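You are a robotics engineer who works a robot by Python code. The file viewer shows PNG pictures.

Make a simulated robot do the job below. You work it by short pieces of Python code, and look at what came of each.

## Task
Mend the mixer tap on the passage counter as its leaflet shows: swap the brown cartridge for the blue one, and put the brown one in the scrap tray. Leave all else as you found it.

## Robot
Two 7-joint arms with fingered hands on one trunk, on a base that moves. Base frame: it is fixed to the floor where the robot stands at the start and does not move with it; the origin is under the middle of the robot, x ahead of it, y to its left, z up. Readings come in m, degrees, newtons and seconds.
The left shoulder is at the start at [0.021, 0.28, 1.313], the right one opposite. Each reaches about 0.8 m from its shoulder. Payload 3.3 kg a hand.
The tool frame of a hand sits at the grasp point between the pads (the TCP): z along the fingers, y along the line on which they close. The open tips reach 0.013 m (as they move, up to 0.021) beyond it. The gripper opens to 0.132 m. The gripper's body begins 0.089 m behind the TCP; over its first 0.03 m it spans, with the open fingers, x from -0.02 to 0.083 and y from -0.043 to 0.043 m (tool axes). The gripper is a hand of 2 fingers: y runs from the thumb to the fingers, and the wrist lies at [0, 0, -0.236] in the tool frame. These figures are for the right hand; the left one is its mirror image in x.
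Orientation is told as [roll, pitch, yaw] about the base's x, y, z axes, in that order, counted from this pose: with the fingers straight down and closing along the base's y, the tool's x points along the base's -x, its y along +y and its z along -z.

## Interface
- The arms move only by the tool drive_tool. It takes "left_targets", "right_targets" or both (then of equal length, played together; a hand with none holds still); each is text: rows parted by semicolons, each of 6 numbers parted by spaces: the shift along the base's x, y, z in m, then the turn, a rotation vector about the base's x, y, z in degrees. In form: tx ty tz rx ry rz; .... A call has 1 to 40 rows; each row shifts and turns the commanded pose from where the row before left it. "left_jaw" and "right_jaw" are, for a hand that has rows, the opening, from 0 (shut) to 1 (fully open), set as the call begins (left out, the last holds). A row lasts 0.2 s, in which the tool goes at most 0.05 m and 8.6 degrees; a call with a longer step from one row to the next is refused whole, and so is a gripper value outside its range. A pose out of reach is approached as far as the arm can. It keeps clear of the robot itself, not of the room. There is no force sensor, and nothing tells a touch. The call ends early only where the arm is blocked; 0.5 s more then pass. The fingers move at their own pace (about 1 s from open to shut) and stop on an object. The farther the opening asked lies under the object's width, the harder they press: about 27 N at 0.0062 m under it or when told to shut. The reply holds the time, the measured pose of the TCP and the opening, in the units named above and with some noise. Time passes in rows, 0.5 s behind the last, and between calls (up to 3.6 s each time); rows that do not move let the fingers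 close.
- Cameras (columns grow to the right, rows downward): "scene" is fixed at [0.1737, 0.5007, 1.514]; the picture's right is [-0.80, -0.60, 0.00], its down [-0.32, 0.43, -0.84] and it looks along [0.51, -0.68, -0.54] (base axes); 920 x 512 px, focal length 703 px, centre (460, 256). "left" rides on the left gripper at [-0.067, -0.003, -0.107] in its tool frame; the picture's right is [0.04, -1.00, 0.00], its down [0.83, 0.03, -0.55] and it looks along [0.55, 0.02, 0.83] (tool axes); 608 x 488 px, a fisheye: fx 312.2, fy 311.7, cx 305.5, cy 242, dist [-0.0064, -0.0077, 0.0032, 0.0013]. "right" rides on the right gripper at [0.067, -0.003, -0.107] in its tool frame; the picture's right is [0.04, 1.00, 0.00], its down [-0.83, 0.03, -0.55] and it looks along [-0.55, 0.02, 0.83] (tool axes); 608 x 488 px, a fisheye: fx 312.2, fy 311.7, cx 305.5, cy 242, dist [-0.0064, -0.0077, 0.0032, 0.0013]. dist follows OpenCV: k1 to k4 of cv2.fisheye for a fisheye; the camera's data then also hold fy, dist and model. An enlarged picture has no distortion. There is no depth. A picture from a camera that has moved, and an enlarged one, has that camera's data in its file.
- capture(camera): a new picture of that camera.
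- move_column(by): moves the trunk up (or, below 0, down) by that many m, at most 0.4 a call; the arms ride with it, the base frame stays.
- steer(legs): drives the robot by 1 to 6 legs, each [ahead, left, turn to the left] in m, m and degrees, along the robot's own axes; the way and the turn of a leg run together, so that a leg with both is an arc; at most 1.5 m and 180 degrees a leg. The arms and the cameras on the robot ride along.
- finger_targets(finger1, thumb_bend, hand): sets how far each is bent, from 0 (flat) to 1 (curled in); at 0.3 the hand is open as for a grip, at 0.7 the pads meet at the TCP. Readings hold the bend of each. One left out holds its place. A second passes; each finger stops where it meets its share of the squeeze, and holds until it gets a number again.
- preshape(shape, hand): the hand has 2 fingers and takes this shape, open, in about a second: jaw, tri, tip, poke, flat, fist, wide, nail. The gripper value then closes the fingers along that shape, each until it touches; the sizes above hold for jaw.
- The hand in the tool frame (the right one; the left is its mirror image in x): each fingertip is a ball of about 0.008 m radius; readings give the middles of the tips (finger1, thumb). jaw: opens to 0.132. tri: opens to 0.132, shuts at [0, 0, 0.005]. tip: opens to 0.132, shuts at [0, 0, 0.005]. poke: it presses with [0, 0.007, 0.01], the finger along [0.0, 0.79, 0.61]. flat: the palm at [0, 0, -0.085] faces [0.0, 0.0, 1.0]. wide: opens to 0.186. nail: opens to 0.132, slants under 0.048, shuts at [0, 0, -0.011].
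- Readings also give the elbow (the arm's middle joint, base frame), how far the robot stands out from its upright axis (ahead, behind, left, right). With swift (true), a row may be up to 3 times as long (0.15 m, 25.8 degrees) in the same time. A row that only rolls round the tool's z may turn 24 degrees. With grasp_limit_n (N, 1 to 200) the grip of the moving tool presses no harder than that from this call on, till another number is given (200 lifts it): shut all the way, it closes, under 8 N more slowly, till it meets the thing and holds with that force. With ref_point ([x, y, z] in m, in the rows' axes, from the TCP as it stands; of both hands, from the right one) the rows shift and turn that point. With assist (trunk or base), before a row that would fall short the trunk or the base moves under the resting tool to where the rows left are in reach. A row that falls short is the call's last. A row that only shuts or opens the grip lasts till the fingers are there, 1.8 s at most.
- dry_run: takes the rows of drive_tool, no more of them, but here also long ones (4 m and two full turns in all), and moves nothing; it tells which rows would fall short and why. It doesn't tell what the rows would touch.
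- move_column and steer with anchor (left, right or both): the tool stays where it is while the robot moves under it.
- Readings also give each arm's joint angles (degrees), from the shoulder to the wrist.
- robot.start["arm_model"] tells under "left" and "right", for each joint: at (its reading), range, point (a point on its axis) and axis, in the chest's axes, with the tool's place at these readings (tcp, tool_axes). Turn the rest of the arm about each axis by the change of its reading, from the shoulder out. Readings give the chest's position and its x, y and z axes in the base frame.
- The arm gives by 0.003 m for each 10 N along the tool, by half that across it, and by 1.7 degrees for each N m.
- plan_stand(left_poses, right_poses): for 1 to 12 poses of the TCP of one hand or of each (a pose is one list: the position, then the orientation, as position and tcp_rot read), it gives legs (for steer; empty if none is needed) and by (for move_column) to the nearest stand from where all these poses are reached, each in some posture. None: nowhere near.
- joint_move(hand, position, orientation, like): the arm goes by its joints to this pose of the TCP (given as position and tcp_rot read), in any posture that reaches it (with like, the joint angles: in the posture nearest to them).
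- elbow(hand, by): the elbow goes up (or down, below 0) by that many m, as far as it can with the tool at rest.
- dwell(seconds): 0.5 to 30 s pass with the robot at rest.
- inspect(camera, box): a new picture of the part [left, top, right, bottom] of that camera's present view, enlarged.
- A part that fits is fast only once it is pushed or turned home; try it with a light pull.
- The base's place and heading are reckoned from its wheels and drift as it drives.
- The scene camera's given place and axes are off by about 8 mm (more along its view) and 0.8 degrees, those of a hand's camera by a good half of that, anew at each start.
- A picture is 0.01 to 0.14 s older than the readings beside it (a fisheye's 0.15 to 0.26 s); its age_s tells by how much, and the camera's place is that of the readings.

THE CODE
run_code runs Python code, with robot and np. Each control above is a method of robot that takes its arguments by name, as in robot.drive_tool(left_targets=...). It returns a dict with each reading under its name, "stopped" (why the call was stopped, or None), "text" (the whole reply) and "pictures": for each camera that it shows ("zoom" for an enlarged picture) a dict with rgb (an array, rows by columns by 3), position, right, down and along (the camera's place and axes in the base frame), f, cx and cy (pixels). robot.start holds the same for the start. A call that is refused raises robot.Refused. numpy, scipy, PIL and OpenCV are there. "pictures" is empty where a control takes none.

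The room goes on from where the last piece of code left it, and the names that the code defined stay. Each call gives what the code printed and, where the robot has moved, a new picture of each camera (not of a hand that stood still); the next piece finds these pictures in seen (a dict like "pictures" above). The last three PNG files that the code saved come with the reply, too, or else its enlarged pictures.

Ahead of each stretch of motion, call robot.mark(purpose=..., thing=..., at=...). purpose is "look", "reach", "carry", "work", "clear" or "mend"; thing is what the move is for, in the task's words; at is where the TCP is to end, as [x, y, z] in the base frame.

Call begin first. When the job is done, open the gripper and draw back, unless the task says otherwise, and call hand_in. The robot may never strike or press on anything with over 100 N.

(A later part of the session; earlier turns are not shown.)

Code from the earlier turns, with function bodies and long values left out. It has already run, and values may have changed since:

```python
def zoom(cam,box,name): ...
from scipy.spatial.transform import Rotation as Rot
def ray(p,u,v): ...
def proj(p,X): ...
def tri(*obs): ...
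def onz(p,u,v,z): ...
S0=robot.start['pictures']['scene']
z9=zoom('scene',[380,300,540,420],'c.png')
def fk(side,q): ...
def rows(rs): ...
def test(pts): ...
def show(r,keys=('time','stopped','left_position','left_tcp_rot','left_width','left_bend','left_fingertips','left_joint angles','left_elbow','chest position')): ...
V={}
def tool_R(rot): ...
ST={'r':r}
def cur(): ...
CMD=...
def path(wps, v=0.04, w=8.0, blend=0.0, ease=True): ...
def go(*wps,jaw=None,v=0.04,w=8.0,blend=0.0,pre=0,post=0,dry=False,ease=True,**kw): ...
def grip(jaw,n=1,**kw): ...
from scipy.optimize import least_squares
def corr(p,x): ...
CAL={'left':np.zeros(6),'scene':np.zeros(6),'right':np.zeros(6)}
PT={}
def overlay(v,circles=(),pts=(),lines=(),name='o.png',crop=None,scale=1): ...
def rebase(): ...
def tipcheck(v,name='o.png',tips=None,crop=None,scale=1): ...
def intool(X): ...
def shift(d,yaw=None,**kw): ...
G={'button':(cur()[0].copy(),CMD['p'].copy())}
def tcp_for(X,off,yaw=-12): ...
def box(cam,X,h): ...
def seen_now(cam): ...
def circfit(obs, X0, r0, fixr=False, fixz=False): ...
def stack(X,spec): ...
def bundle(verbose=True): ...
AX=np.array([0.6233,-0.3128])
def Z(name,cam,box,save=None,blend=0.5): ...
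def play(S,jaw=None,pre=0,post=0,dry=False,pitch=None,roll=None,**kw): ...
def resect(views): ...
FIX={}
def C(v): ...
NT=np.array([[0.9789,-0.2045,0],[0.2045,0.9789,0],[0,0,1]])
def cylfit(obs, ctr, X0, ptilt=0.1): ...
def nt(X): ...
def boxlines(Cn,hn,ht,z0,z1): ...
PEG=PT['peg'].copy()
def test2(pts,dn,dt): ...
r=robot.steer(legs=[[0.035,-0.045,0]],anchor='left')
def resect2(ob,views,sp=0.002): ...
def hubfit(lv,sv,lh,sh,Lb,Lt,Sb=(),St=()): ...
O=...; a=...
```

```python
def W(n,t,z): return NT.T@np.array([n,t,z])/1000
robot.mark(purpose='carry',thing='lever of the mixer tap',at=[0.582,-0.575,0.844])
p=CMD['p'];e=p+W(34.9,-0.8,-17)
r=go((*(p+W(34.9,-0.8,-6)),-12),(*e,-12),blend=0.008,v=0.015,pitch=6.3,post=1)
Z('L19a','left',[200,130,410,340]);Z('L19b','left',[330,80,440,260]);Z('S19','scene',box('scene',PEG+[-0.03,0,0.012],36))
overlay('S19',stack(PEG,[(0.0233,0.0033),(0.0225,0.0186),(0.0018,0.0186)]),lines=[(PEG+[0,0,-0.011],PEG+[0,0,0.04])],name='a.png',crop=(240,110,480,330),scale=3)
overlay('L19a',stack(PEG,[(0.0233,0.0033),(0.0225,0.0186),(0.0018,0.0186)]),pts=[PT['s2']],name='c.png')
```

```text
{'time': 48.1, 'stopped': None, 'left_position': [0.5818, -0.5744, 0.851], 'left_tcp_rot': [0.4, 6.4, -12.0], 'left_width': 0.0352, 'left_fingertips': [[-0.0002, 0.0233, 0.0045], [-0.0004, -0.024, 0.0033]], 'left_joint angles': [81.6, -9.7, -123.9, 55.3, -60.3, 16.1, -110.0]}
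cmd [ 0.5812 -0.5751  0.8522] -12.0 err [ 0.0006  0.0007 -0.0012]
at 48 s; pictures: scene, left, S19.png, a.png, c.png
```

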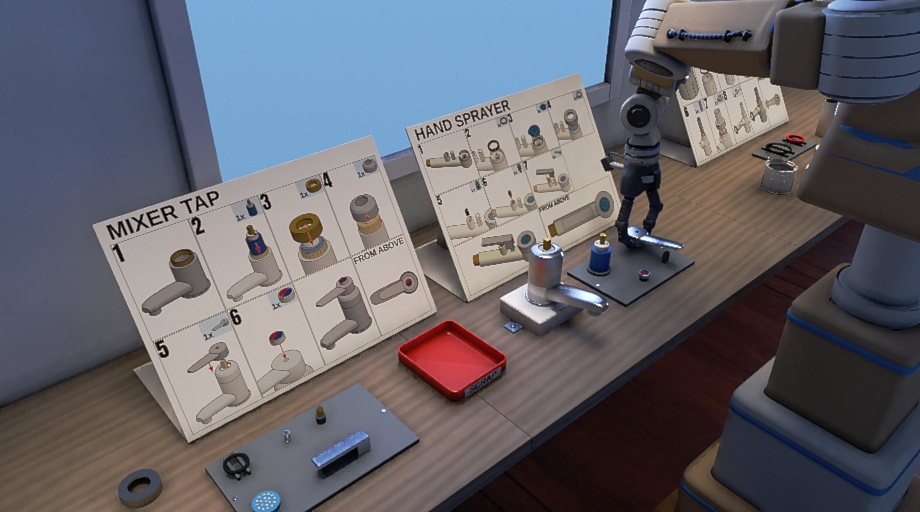

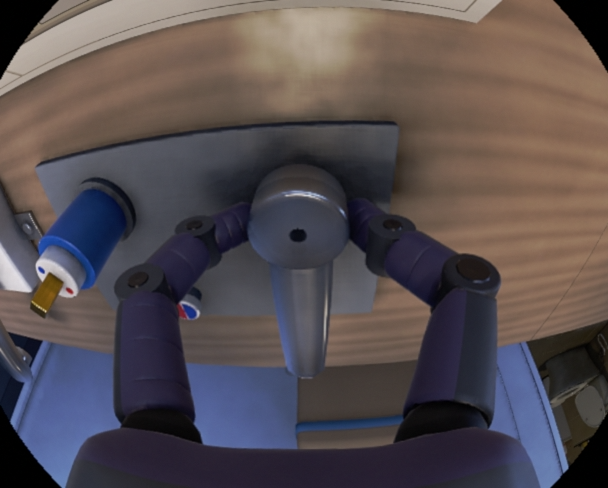

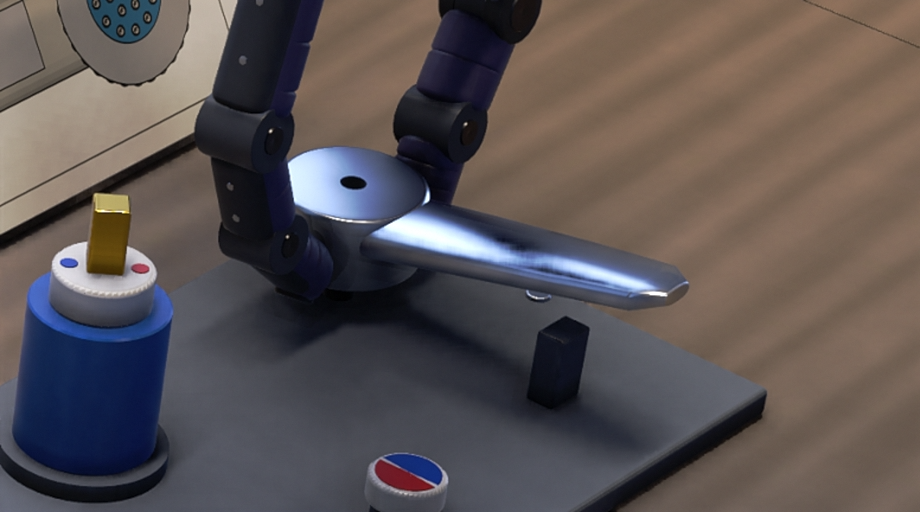

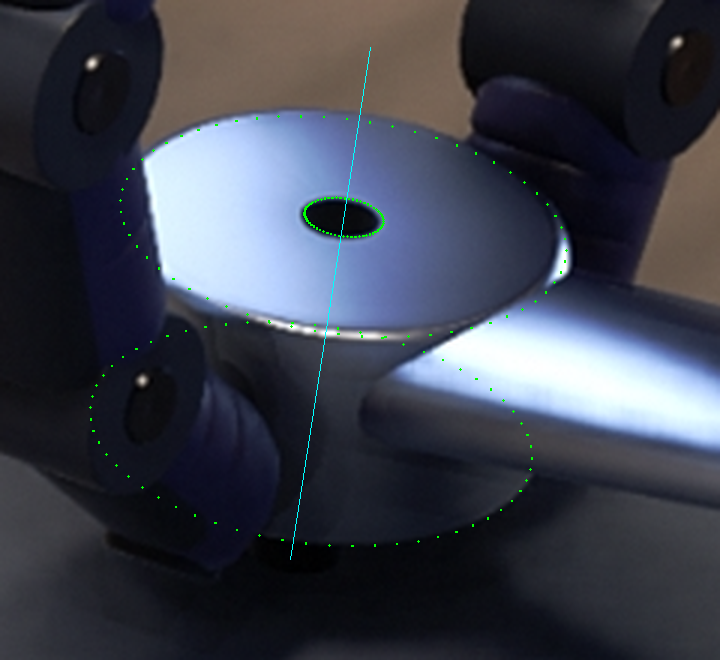

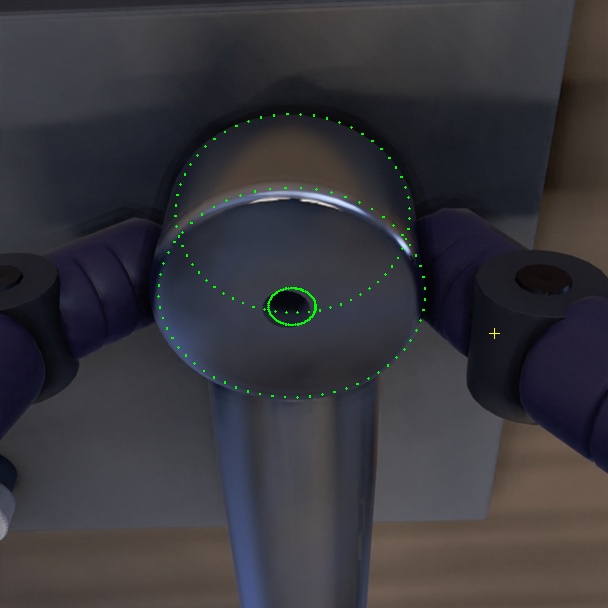

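```python
r=shift(W(-0.2,-0.2,-7.3),v=0.003,post=1)
Z('S20','scene',box('scene',PEG+[-0.03,0,0.012],36))
overlay('S20',stack(PEG,[(0.016,0.0033),(0.0152,0.0186),(-0.0055,0.0186)]),name='a.png',crop=(240,110,720,410),scale=2)
```

```text
{'time': 49.0, 'stopped': None, 'left_position': [0.5821, -0.5758, 0.8438], 'left_tcp_rot': [0.3, 6.4, -11.9], 'left_width': 0.0352, 'left_fingertips': [[-0.0002, 0.0233, 0.0045], [-0.0004, -0.024, 0.0033]], 'left_joint angles': [80.4, -10.5, -124.8, 53.4, -59.6, 16.3, -110.5]}
cmd [ 0.581  -0.5753  0.8449] -12.0 err [ 0.0011 -0.0005 -0.0011]
at 49 s; pictures: scene, left, S20.png, a.png
```

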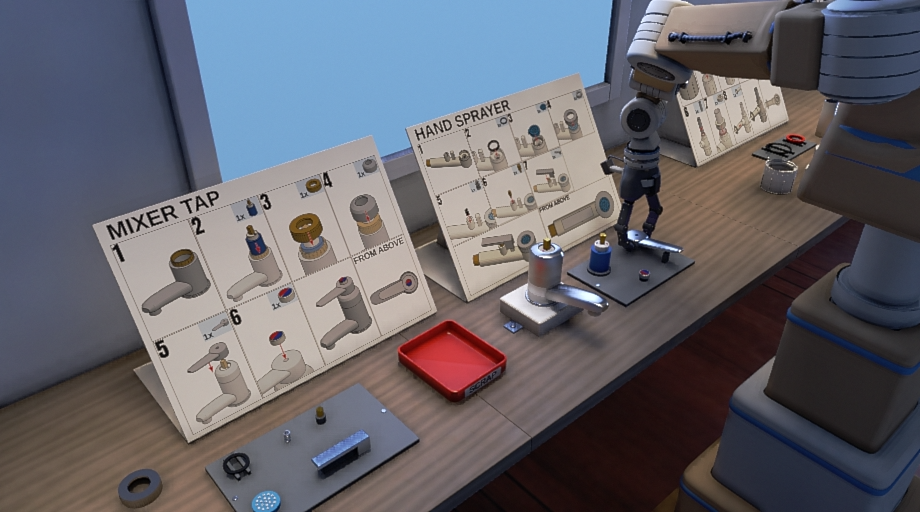

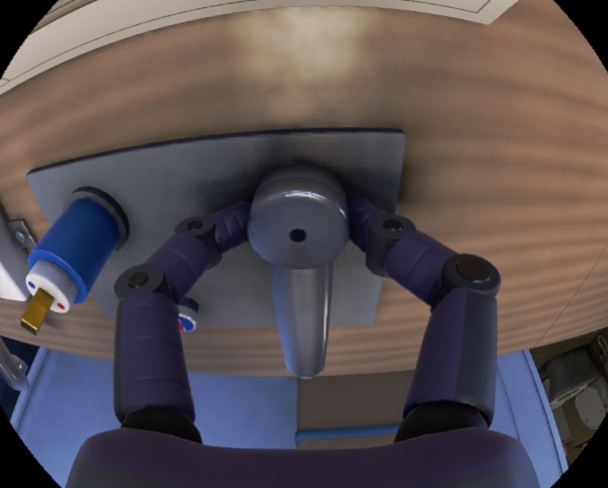

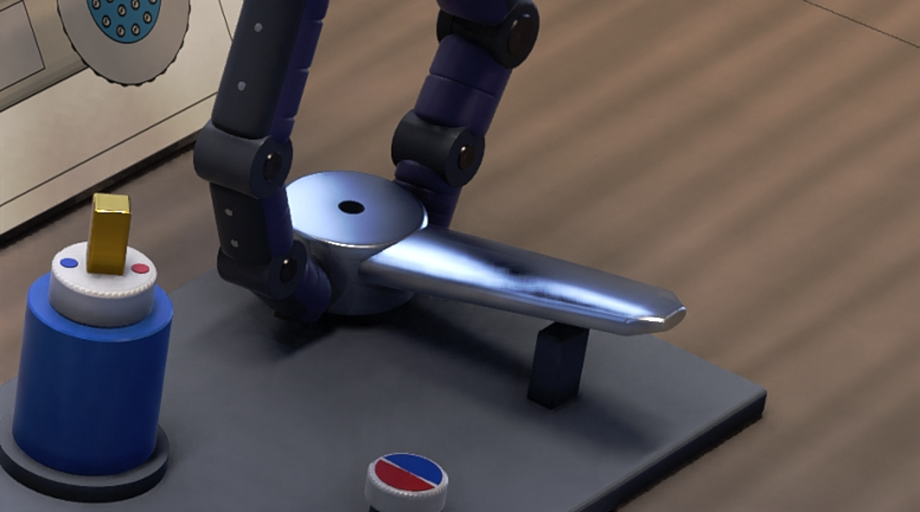

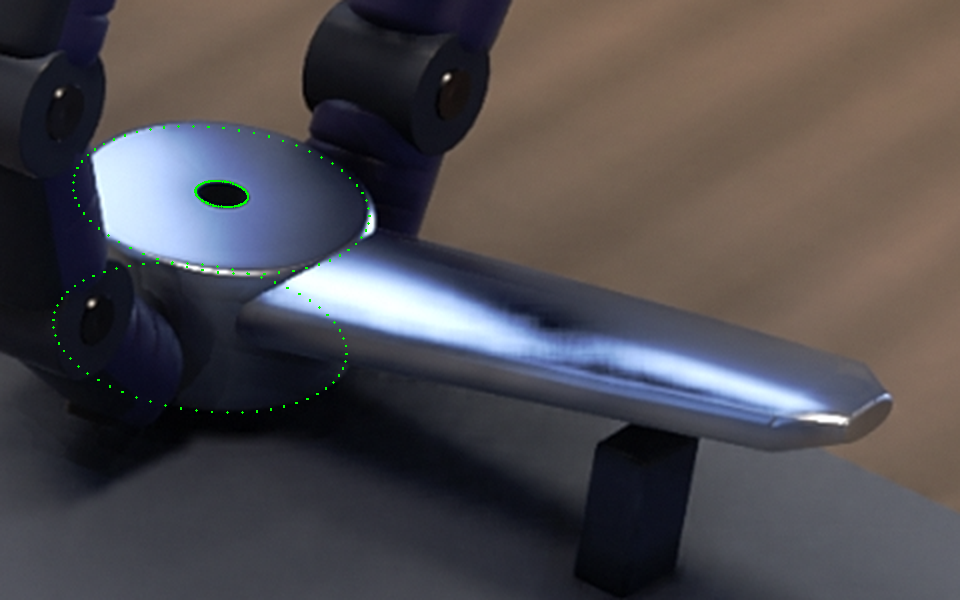

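```python
robot.mark(purpose='clear',thing='lever of the mixer tap',at=[0.581,-0.5753,0.845])
r=grip(0.37,n=2)
Z('S21','scene',box('scene',PEG+[-0.03,0,0.012],36))
```

```text
{'time': 50.2, 'stopped': None, 'left_position': [0.5823, -0.5758, 0.844], 'left_tcp_rot': [0.3, 6.4, -11.9], 'left_width': 0.0495, 'left_fingertips': [[0.0003, 0.0319, 0.0046], [0.0, -0.0333, 0.005]], 'left_joint angles': [80.5, -10.5, -124.8, 53.4, -59.6, 16.3, -110.5]}
cmd [ 0.581  -0.5753  0.8449] -12.0 err [ 0.0013 -0.0005 -0.0009]
at 50 s; pictures: scene, left, S21.png
```

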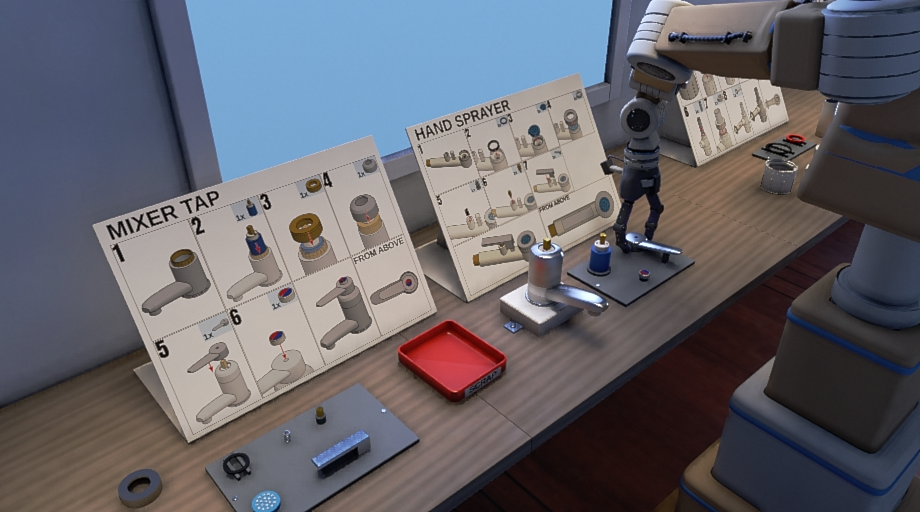

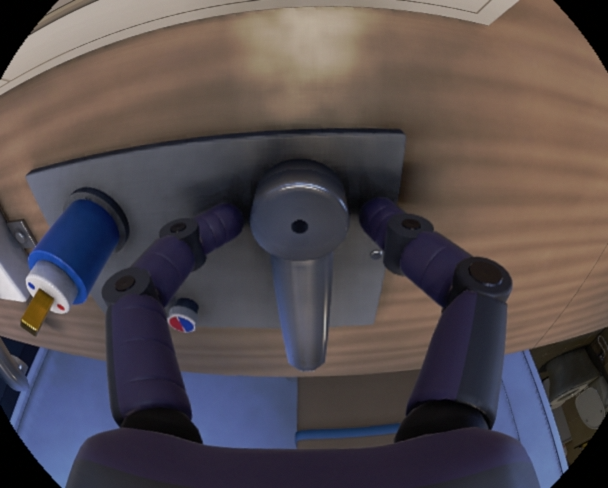

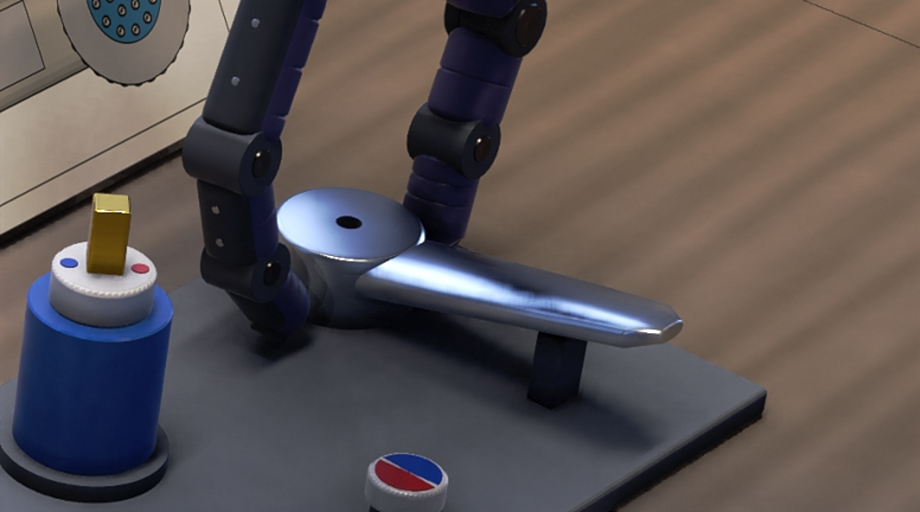

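```python
G['leverrest']=CMD['p'].copy()
Z('S22','scene',[505,232,595,312]);
AX=PT['hole'][:2].copy()
overlay('S22',stack([*AX,0],[(0.942,0.0225),(0.934,0.026),(0.91,0.026)]),name='a.png',crop=(280,0,640,512),scale=1.6)
DOME=W(555,-60,0)[:2];NUT=W(552,-280,0)[:2];print(DOME,NUT)
test2([(0.581,-0.5753,0.95,-12),(*AX,1.0,-12),(*DOME,1.0,-12),(*DOME,0.84,-12),(*DOME,1.0,-12),(*NUT,1.0,-12),(*NUT,0.84,-12),(*NUT,0.84,60),(*NUT,0.84,160)],0,0)
for n,(u,v) in dict(edge1=(440,505),edge2=(531,440),edge3=(680,335),leafH1=(468,302),leafH2=(625,219)).items(): print(n,nt(onz(C(dict(S0,cam='scene')),u,v,0.822)))
print([nt(onz(C(dict(z9,cam='scene')),u,v,0.842)) for u,v in [(415,84),(195,212),(435,392),(660,245)]])
```

```text
[ 0.531  -0.1722] [ 0.4831 -0.387 ]
every row is in reach
edge1 [0.4921 0.188  0.822 ]
edge2 [0.4922 0.0348 0.822 ]
edge3 [ 0.4905 -0.2949  0.822 ]
leafH1 [ 0.7719 -0.1048  0.822 ]
leafH2 [ 0.7753 -0.5267  0.822 ]
[array([ 0.7356, -0.0339,  0.842 ]), array([0.7306, 0.0697, 0.842 ]), array([0.6091, 0.0653, 0.842 ]), array([ 0.613 , -0.0386,  0.842 ])]
at 50 s; pictures: scene, S22.png, a.png
```

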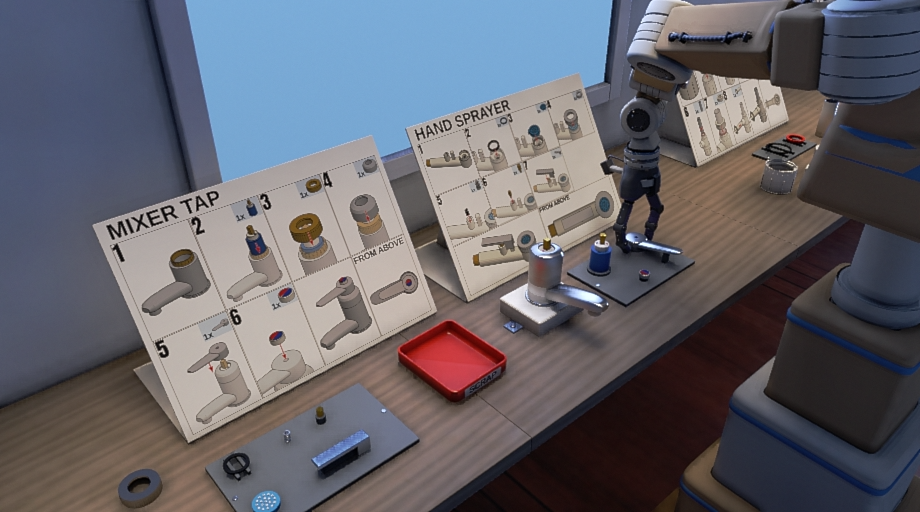

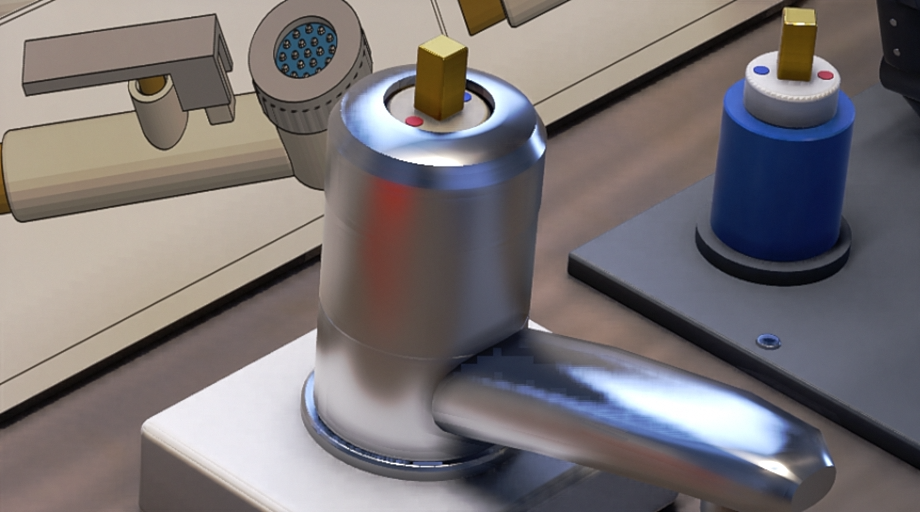

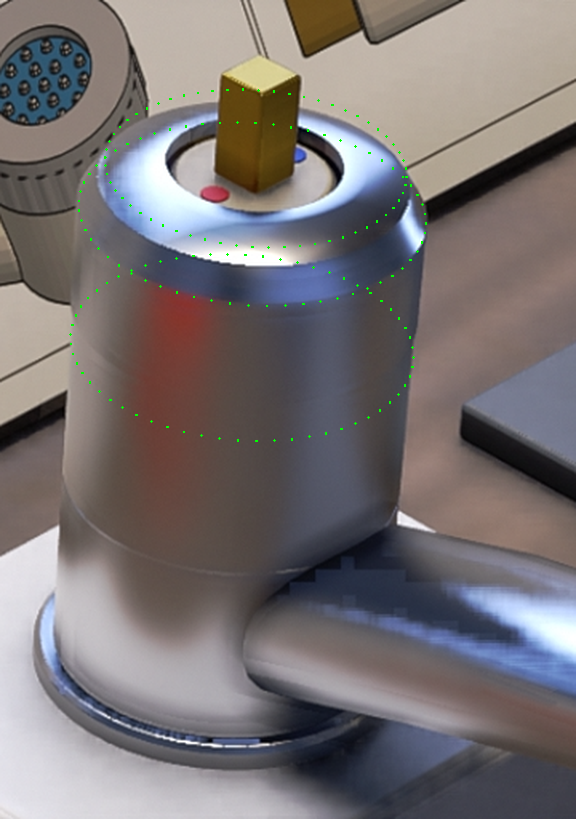

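```python
robot.mark(purpose='reach',thing='dome cover of the mixer tap',at=[*AX,0.932])
p=CMD['p']
r=go((p[0],p[1],0.93,-12),(0.605,-0.42,1.0,-12),(*AX,1.0,-12),(*AX,0.975,-12),blend=0.04,pitch=0,jaw=0.52,post=1)
Z('L23a','left',[215,95,395,275]);
```

```text
{'time': 53.6, 'stopped': None, 'left_position': [0.6238, -0.312, 0.9734], 'left_tcp_rot': [0.0, 0.2, -11.9], 'left_width': 0.068, 'left_fingertips': [[-0.0001, 0.0414, 0.0051], [0.0004, -0.044, 0.0051]], 'left_joint angles': [103.6, 45.9, -118.9, 104.9, -69.1, 4.0, -122.5]}
cmd [ 0.6233 -0.313   0.975 ] -12.0 err [ 0.0005  0.001  -0.0016]
at 54 s; pictures: scene, left, L23a.png
```

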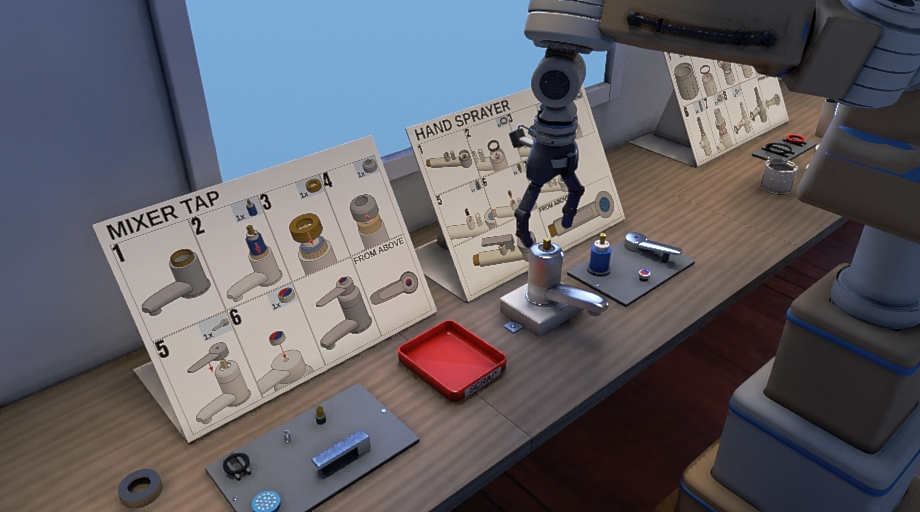

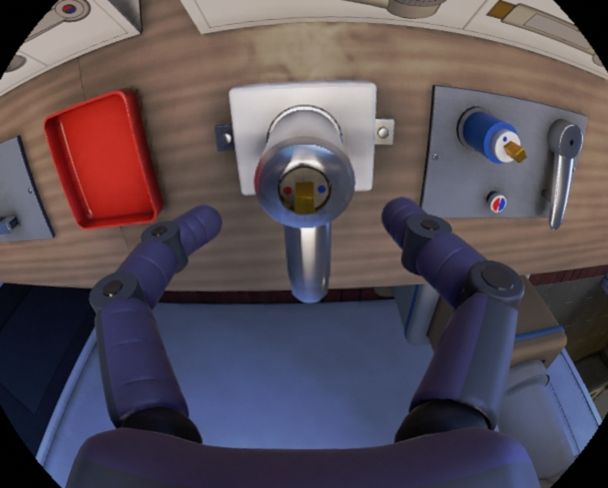

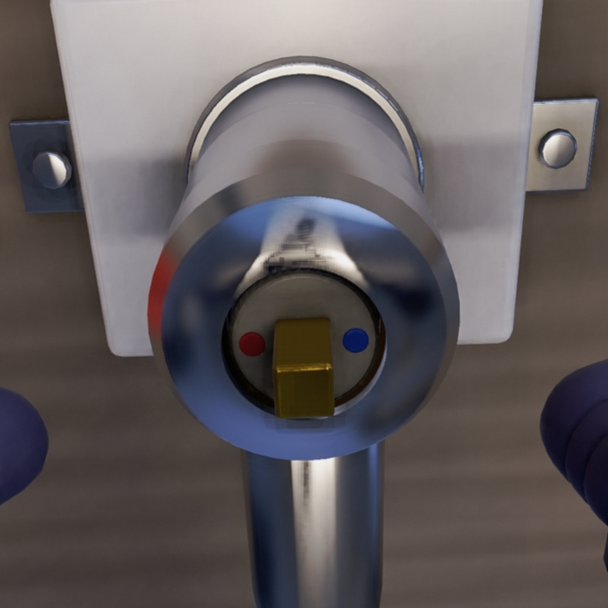

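```python
PT['stemT']=np.array([*AX,0.9581])
Z('L23a','left',[215,95,395,275])
d=resect2([('L23a','tabL',51,170),('L23a','tabR',558,148),('L23a','stemT',304,392)],['L23a'])
print('true tcp',V['L23a']['tcp']+d,'cmd',CMD['p'])
c=C('L23a');zs=0.9405
for n,(u,v),(a,b) in (('red',(252,343),(385,319)),('blue',(356,340),(516,258))):
    X=tri((c,u,v),(C('S13b'),a,b));print(n,X,nt(X[0]-PT['stemT']))
print([np.round(1000*nt(onz(c,u,v,0.9577)-PT['stemT'])[:2],1) for u,v in [(274,368),(333,366),(335,416),(276,419)]])
```

```text
resect world shift [0.0007 0.001  0.0003] [ 0.0207 -0.0311  0.0155] [-0.1 -0.6 -0.2  0.2  0.1  0.2]
true tcp [ 0.6242 -0.3117  0.9747] cmd [ 0.6233 -0.313   0.975 ]
red (array([ 0.6253, -0.3048,  0.9405]), [0.0, 0.0]) [ 0.0002  0.0084 -0.0176]
blue (array([ 0.6213, -0.3217,  0.9404]), [0.0004, 0.0004]) [-0.0002 -0.0089 -0.0177]
[array([3.9, 4.3]), array([ 3.9, -4.4]), array([-4.4, -4.5]), array([-4.6,  4.4])]
at 54 s; pictures: L23a.png
```

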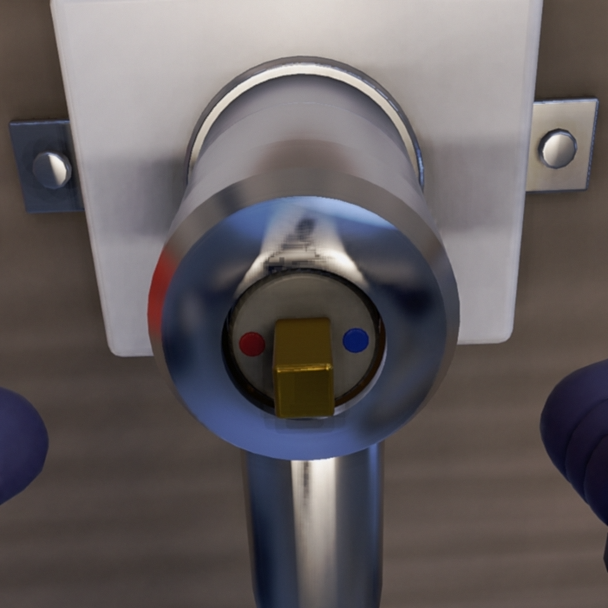

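```python
CMD['p']=CMD['p']+np.array([0.0008,0.0011,-0.0005])
r=go((*AX,0.932,-12),v=0.015)
r=grip(0,grasp_limit_n=22)
G['dome']=CMD['p'].copy()
Z('L24a','left',[200,120,410,330]);Z('S24','scene',[480,190,630,290])
```

```text
{'time': 55.1, 'stopped': None, 'left_position': [0.623, -0.3132, 0.9318], 'left_tcp_rot': [0.1, 0.3, -11.9], 'left_width': 0.068, 'left_fingertips': [[-0.0001, 0.0414, 0.0051], [0.0004, -0.044, 0.0051]], 'left_joint angles': [98.8, 44.0, -122.5, 101.8, -62.8, 0.7, -123.7]}
cmd [ 0.6233 -0.313   0.932 ] -12.0 err [-0.0003 -0.0002 -0.0002]
{'time': 56.5, 'stopped': None, 'left_position': [0.6215, -0.3127, 0.9312], 'left_tcp_rot': [0.1, 0.2, -11.9], 'left_width': 0.0468, 'left_fingertips': [[0.0005, 0.0322, 0.0056], [0.0003, -0.0292, 0.0042]], 'left_joint angles': [98.7, 44.0, -122.5, 102.0, -62.8, 0.6, -123.6]}
cmd [ 0.6233 -0.313   0.932 ] -12.0 err [-0.0018  0.0003 -0.0008]
at 57 s; pictures: scene, left, L24a.png, S24.png
```

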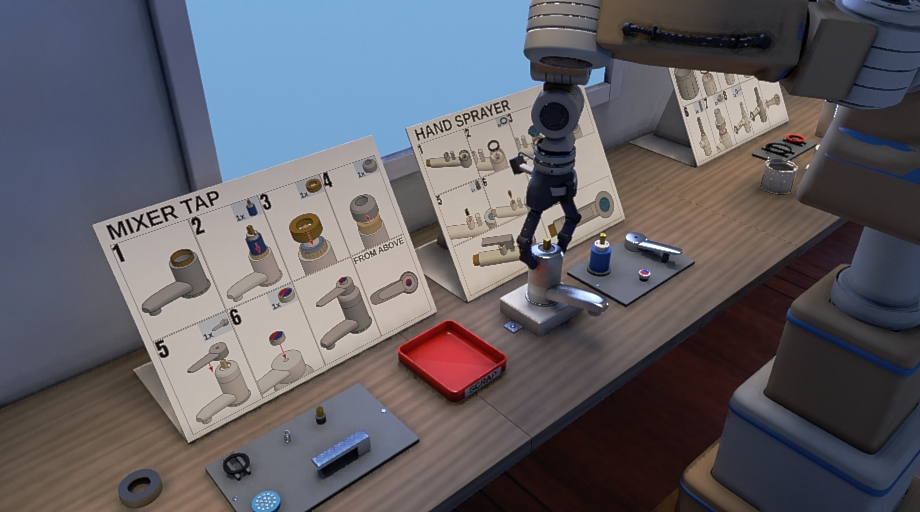

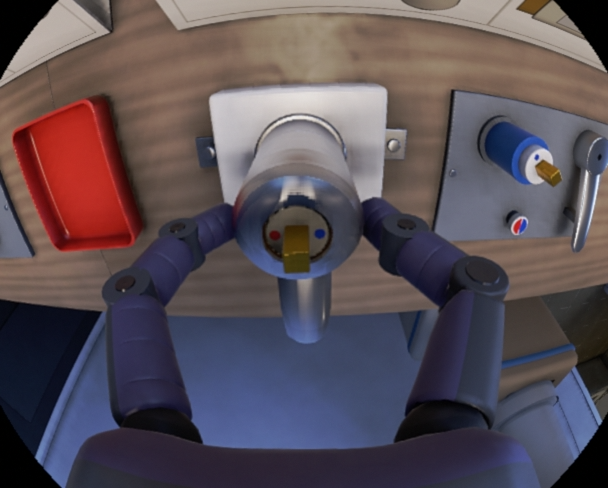

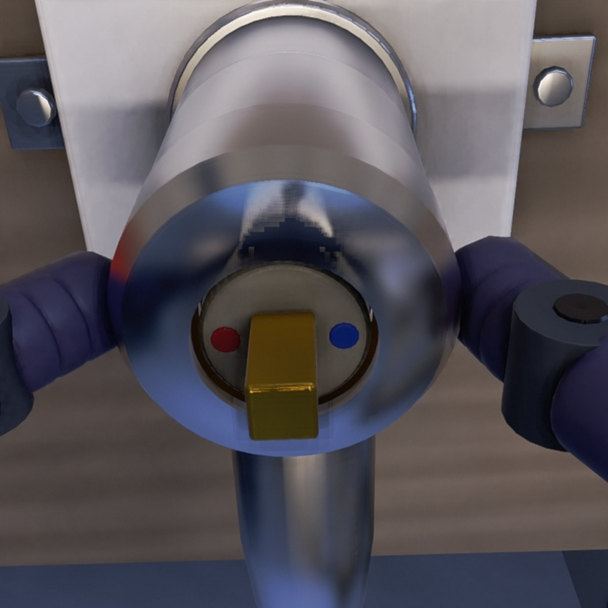

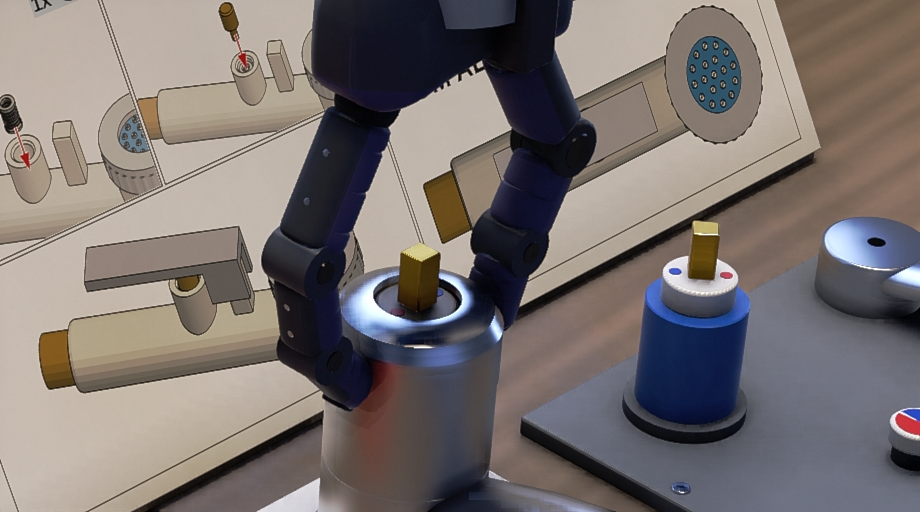

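```python
robot.mark(purpose='work',thing='dome cover of the mixer tap',at=[*AX,0.987])
r=go((*AX,0.987,-12),v=0.009,post=1)
Z('L25a','left',[200,120,410,330]);Z('S25','scene',[480,190,630,290])
```

```text
{'time': 58.4, 'stopped': None, 'left_position': [0.6236, -0.3146, 0.9865], 'left_tcp_rot': [0.0, 0.2, -11.9], 'left_width': 0.0464, 'left_fingertips': [[0.0005, 0.0322, 0.0056], [0.0003, -0.0292, 0.0042]], 'left_joint angles': [106.5, 45.7, -119.6, 106.3, -69.8, 5.8, -121.3]}
cmd [ 0.6233 -0.313   0.987 ] -12.0 err [ 0.0003 -0.0016 -0.0005]
at 58 s; pictures: scene, left, L25a.png, S25.png
```

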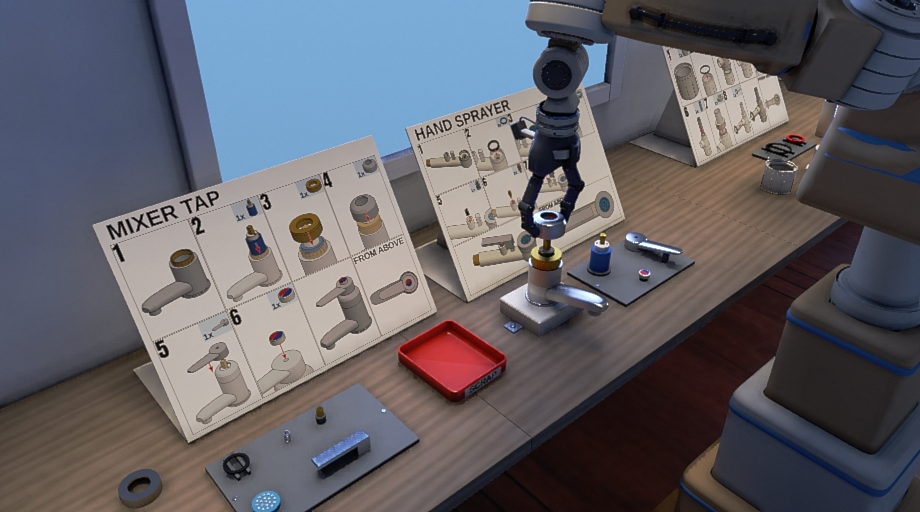

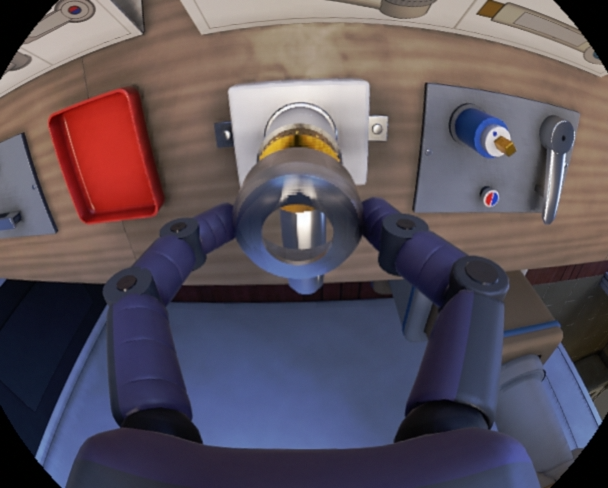

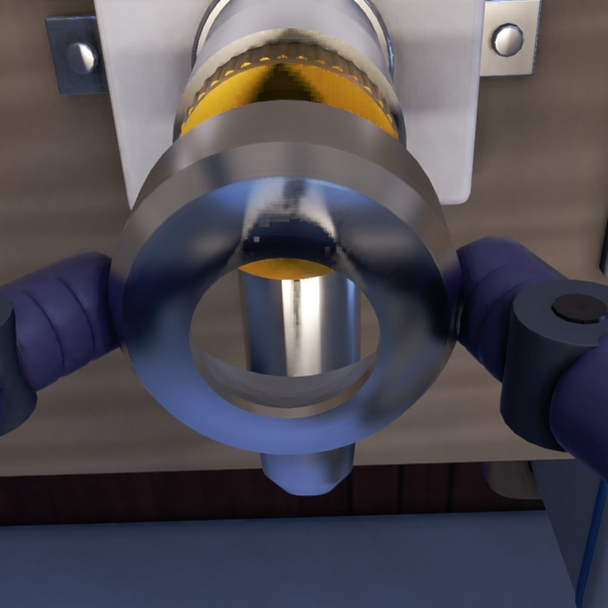

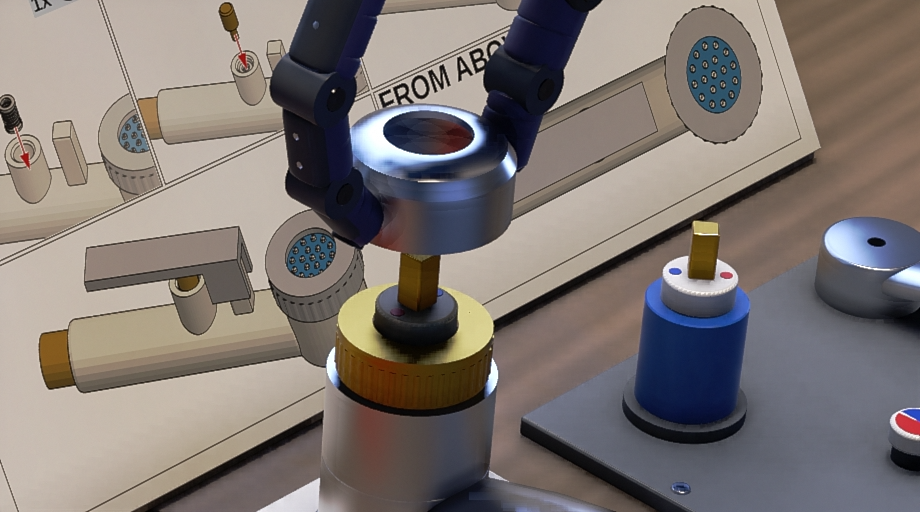

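```python
overlay('S25',stack([*AX,0],[(0.971,0.026),(0.989,0.026),(0.932,0.0238),(0.917,0.0238),(0.914,0.026)]),name='a.png',crop=(280,80,560,450),scale=2)
robot.mark(purpose='carry',thing='dome cover of the mixer tap',at=[*DOME,0.838])
r=go((0.58,-0.235,0.992,-12),(*DOME,0.93,-12),(*DOME,0.86,-12),(*DOME,0.841,-12),blend=0.03,v=0.035,post=1)
Z('S26','scene',box('scene',[*DOME,0.84],36))
```

```text
{'time': 61.0, 'stopped': None, 'left_position': [0.5304, -0.1715, 0.8399], 'left_tcp_rot': [0.0, 0.3, -11.9], 'left_width': 0.0465, 'left_fingertips': [[0.0005, 0.0322, 0.0056], [0.0003, -0.0292, 0.0042]], 'left_joint angles': [80.8, 71.2, -123.7, 106.2, -49.2, -13.9, -149.3]}
cmd [ 0.531  -0.1722  0.841 ] -12.0 err [-0.0006  0.0007 -0.0011]
at 61 s; pictures: scene, left, a.png, S26.png
```

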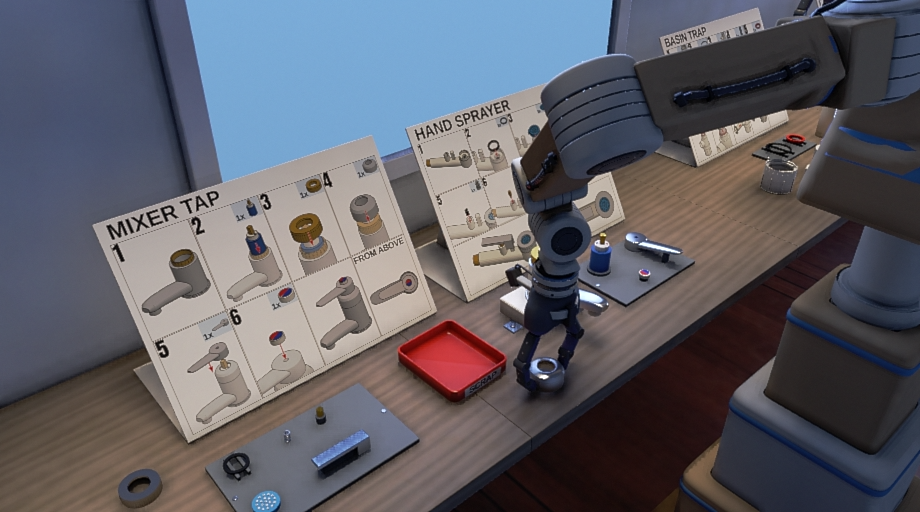

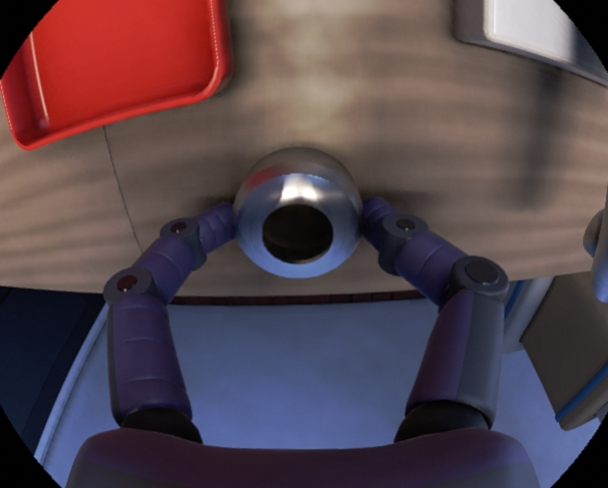

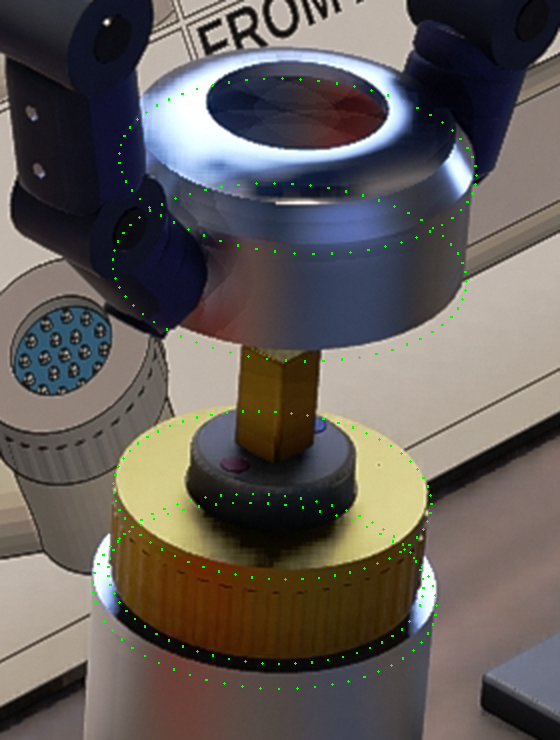

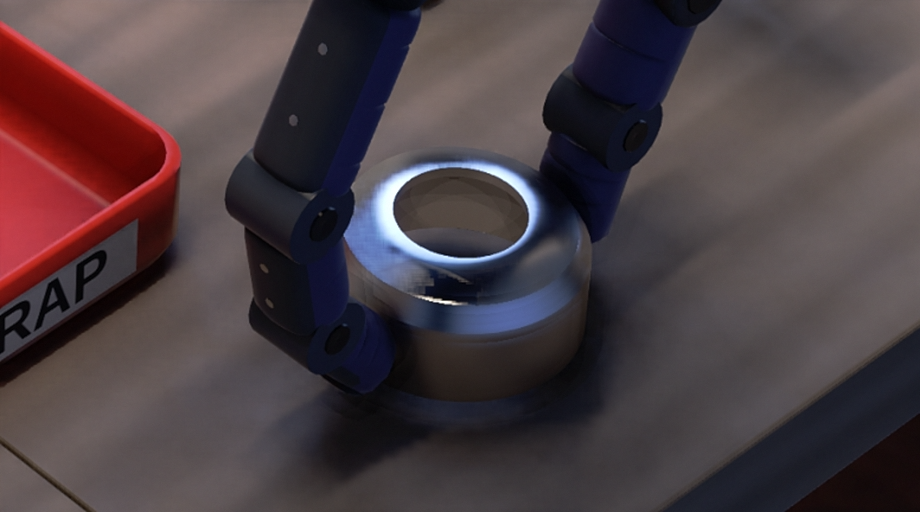

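```python
r=shift([0,0,-0.0048],v=0.003)
Z('S26b','scene',box('scene',[*DOME,0.84],36))
G['domerest']=CMD['p'].copy()
robot.mark(purpose='clear',thing='dome cover of the mixer tap',at=[*DOME,0.837])
r=grip(0.5)
Z('S27','scene',box('scene',[*DOME,0.84],36));Z('L27a','left',[200,120,410,330])
```

```text
{'time': 61.6, 'stopped': None, 'left_position': [0.5297, -0.1727, 0.8349], 'left_tcp_rot': [0.0, 0.2, -11.9], 'left_width': 0.0465, 'left_fingertips': [[0.0005, 0.0322, 0.0056], [0.0003, -0.0292, 0.0042]], 'left_joint angles': [80.0, 70.6, -123.8, 105.5, -48.3, -14.0, -149.4]}
cmd [ 0.531  -0.1722  0.8362] -12.0 err [-0.0013 -0.0005 -0.0013]
{'time': 62.6, 'stopped': None, 'left_position': [0.5297, -0.1728, 0.835], 'left_tcp_rot': [0.0, 0.2, -11.9], 'left_width': 0.0672, 'left_fingertips': [[0.0003, 0.0419, 0.0048], [0.0003, -0.042, 0.0051]], 'left_joint angles': [80.0, 70.7, -123.8, 105.6, -48.3, -14.0, -149.4]}
cmd [ 0.531  -0.1722  0.8362] -12.0 err [-0.0013 -0.0006 -0.0012]
at 63 s; pictures: scene, left, S26b.png, S27.png, L27a.png
```

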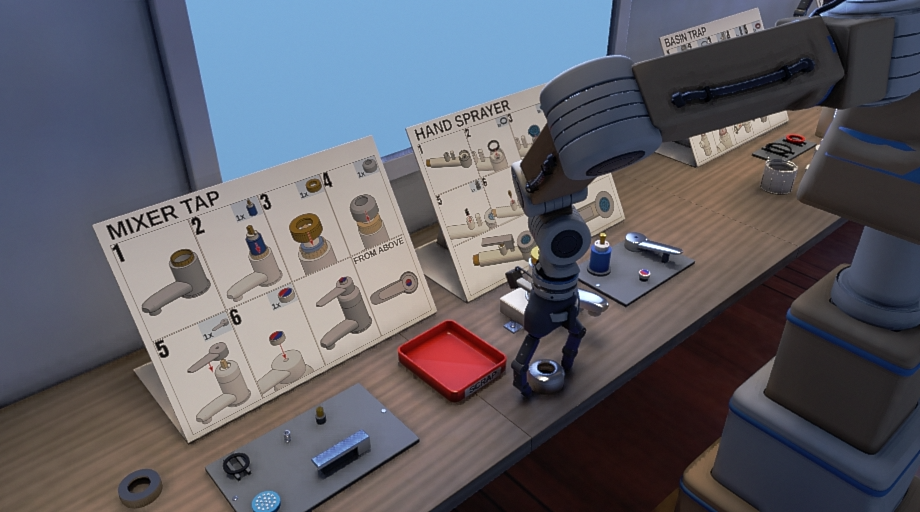

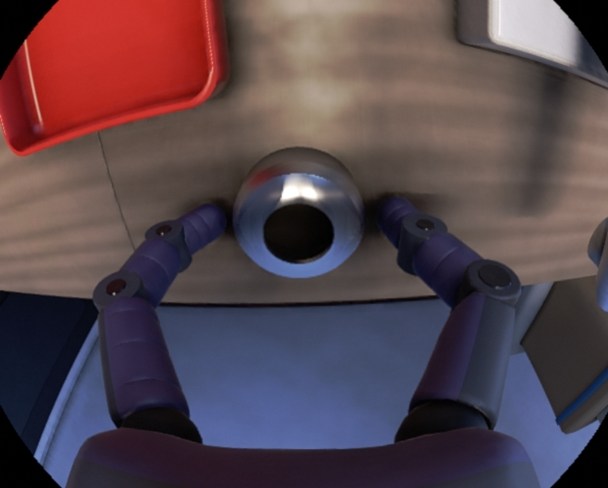

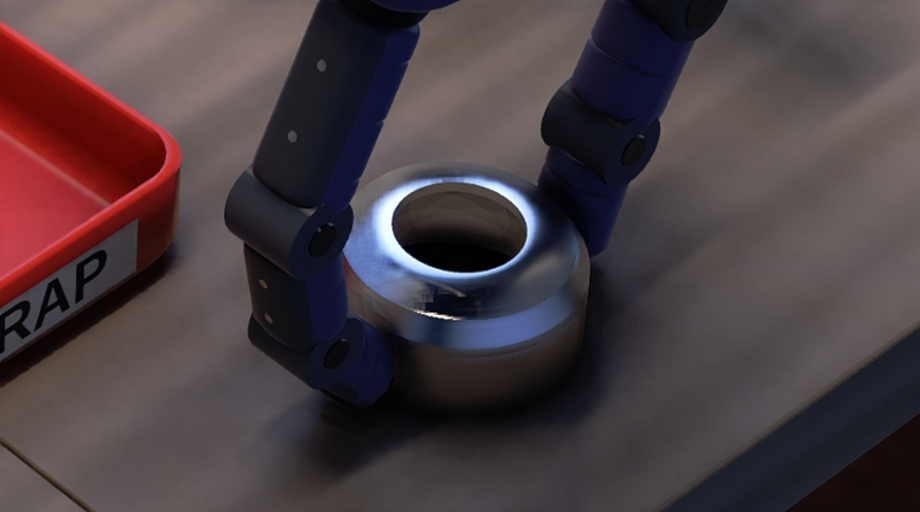

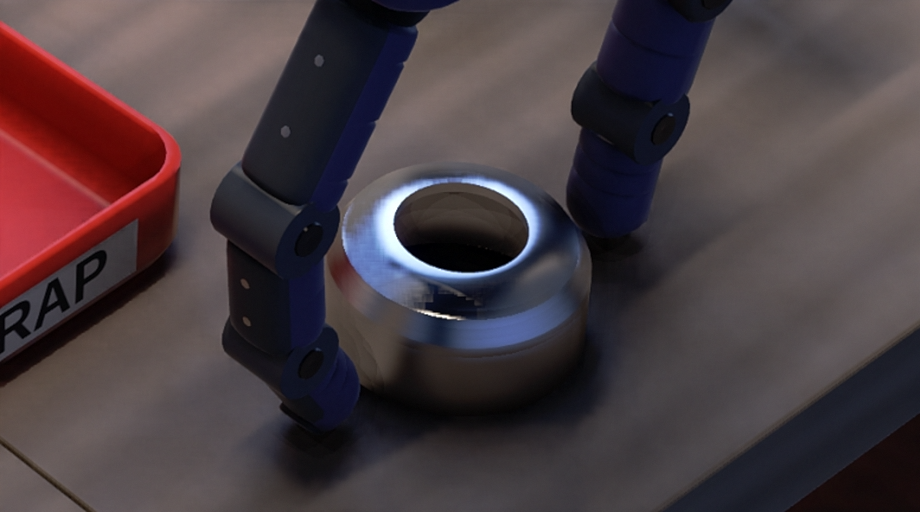

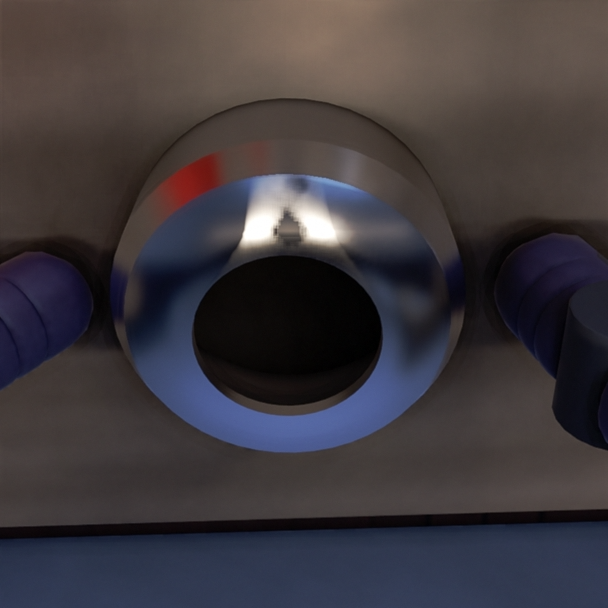

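```python
d=resect2([('L24a','tabL',35,106),('L24a','tabR',553,86),('L24a','stemT',282,414)],['L24a']);print('true-cmd at dome grasp',V['L24a']['tcp']+d-G['dome'])
test2([(*DOME,0.99,-12),(*AX,0.99,-45),(*AX,0.933,-45),(*AX,0.933,50),(*AX,0.933,150),(*AX,0.933,250),(*AX,0.933,270)],0,0)
robot.mark(purpose='reach',thing='nut of the mixer tap',at=[*AX,0.933])
r=go((*DOME,0.92,-12),(0.565,-0.225,0.992,-25),(*AX,0.995,-45),(*AX,0.96,-45),blend=0.03,jaw=0.48,post=1)
Z('L28a','left',[200,80,410,290]);Z('S28','scene',[505,215,595,295])
```

```text
resect world shift [-0.0003 -0.0009 -0.0005] [-0.0576  0.0174 -0.0266] [-0.6  1.   0.7  0.1 -0.  -0.6]
true-cmd at dome grasp [-0.0011 -0.0011 -0.001 ]
every row is in reach
{'time': 65.0, 'stopped': None, 'left_position': [0.6224, -0.3138, 0.9586], 'left_tcp_rot': [0.3, 0.5, -44.9], 'left_width': 0.0632, 'left_fingertips': [[0.0002, 0.039, 0.0048], [-0.0007, -0.0393, 0.0042]], 'left_joint angles': [100.1, 45.4, -117.6, 104.0, -68.8, 1.5, -155.7]}
cmd [ 0.6233 -0.313   0.96  ] -45.0 err [-0.0009 -0.0008 -0.0014]
at 65 s; pictures: scene, left, L28a.png, S28.png
```

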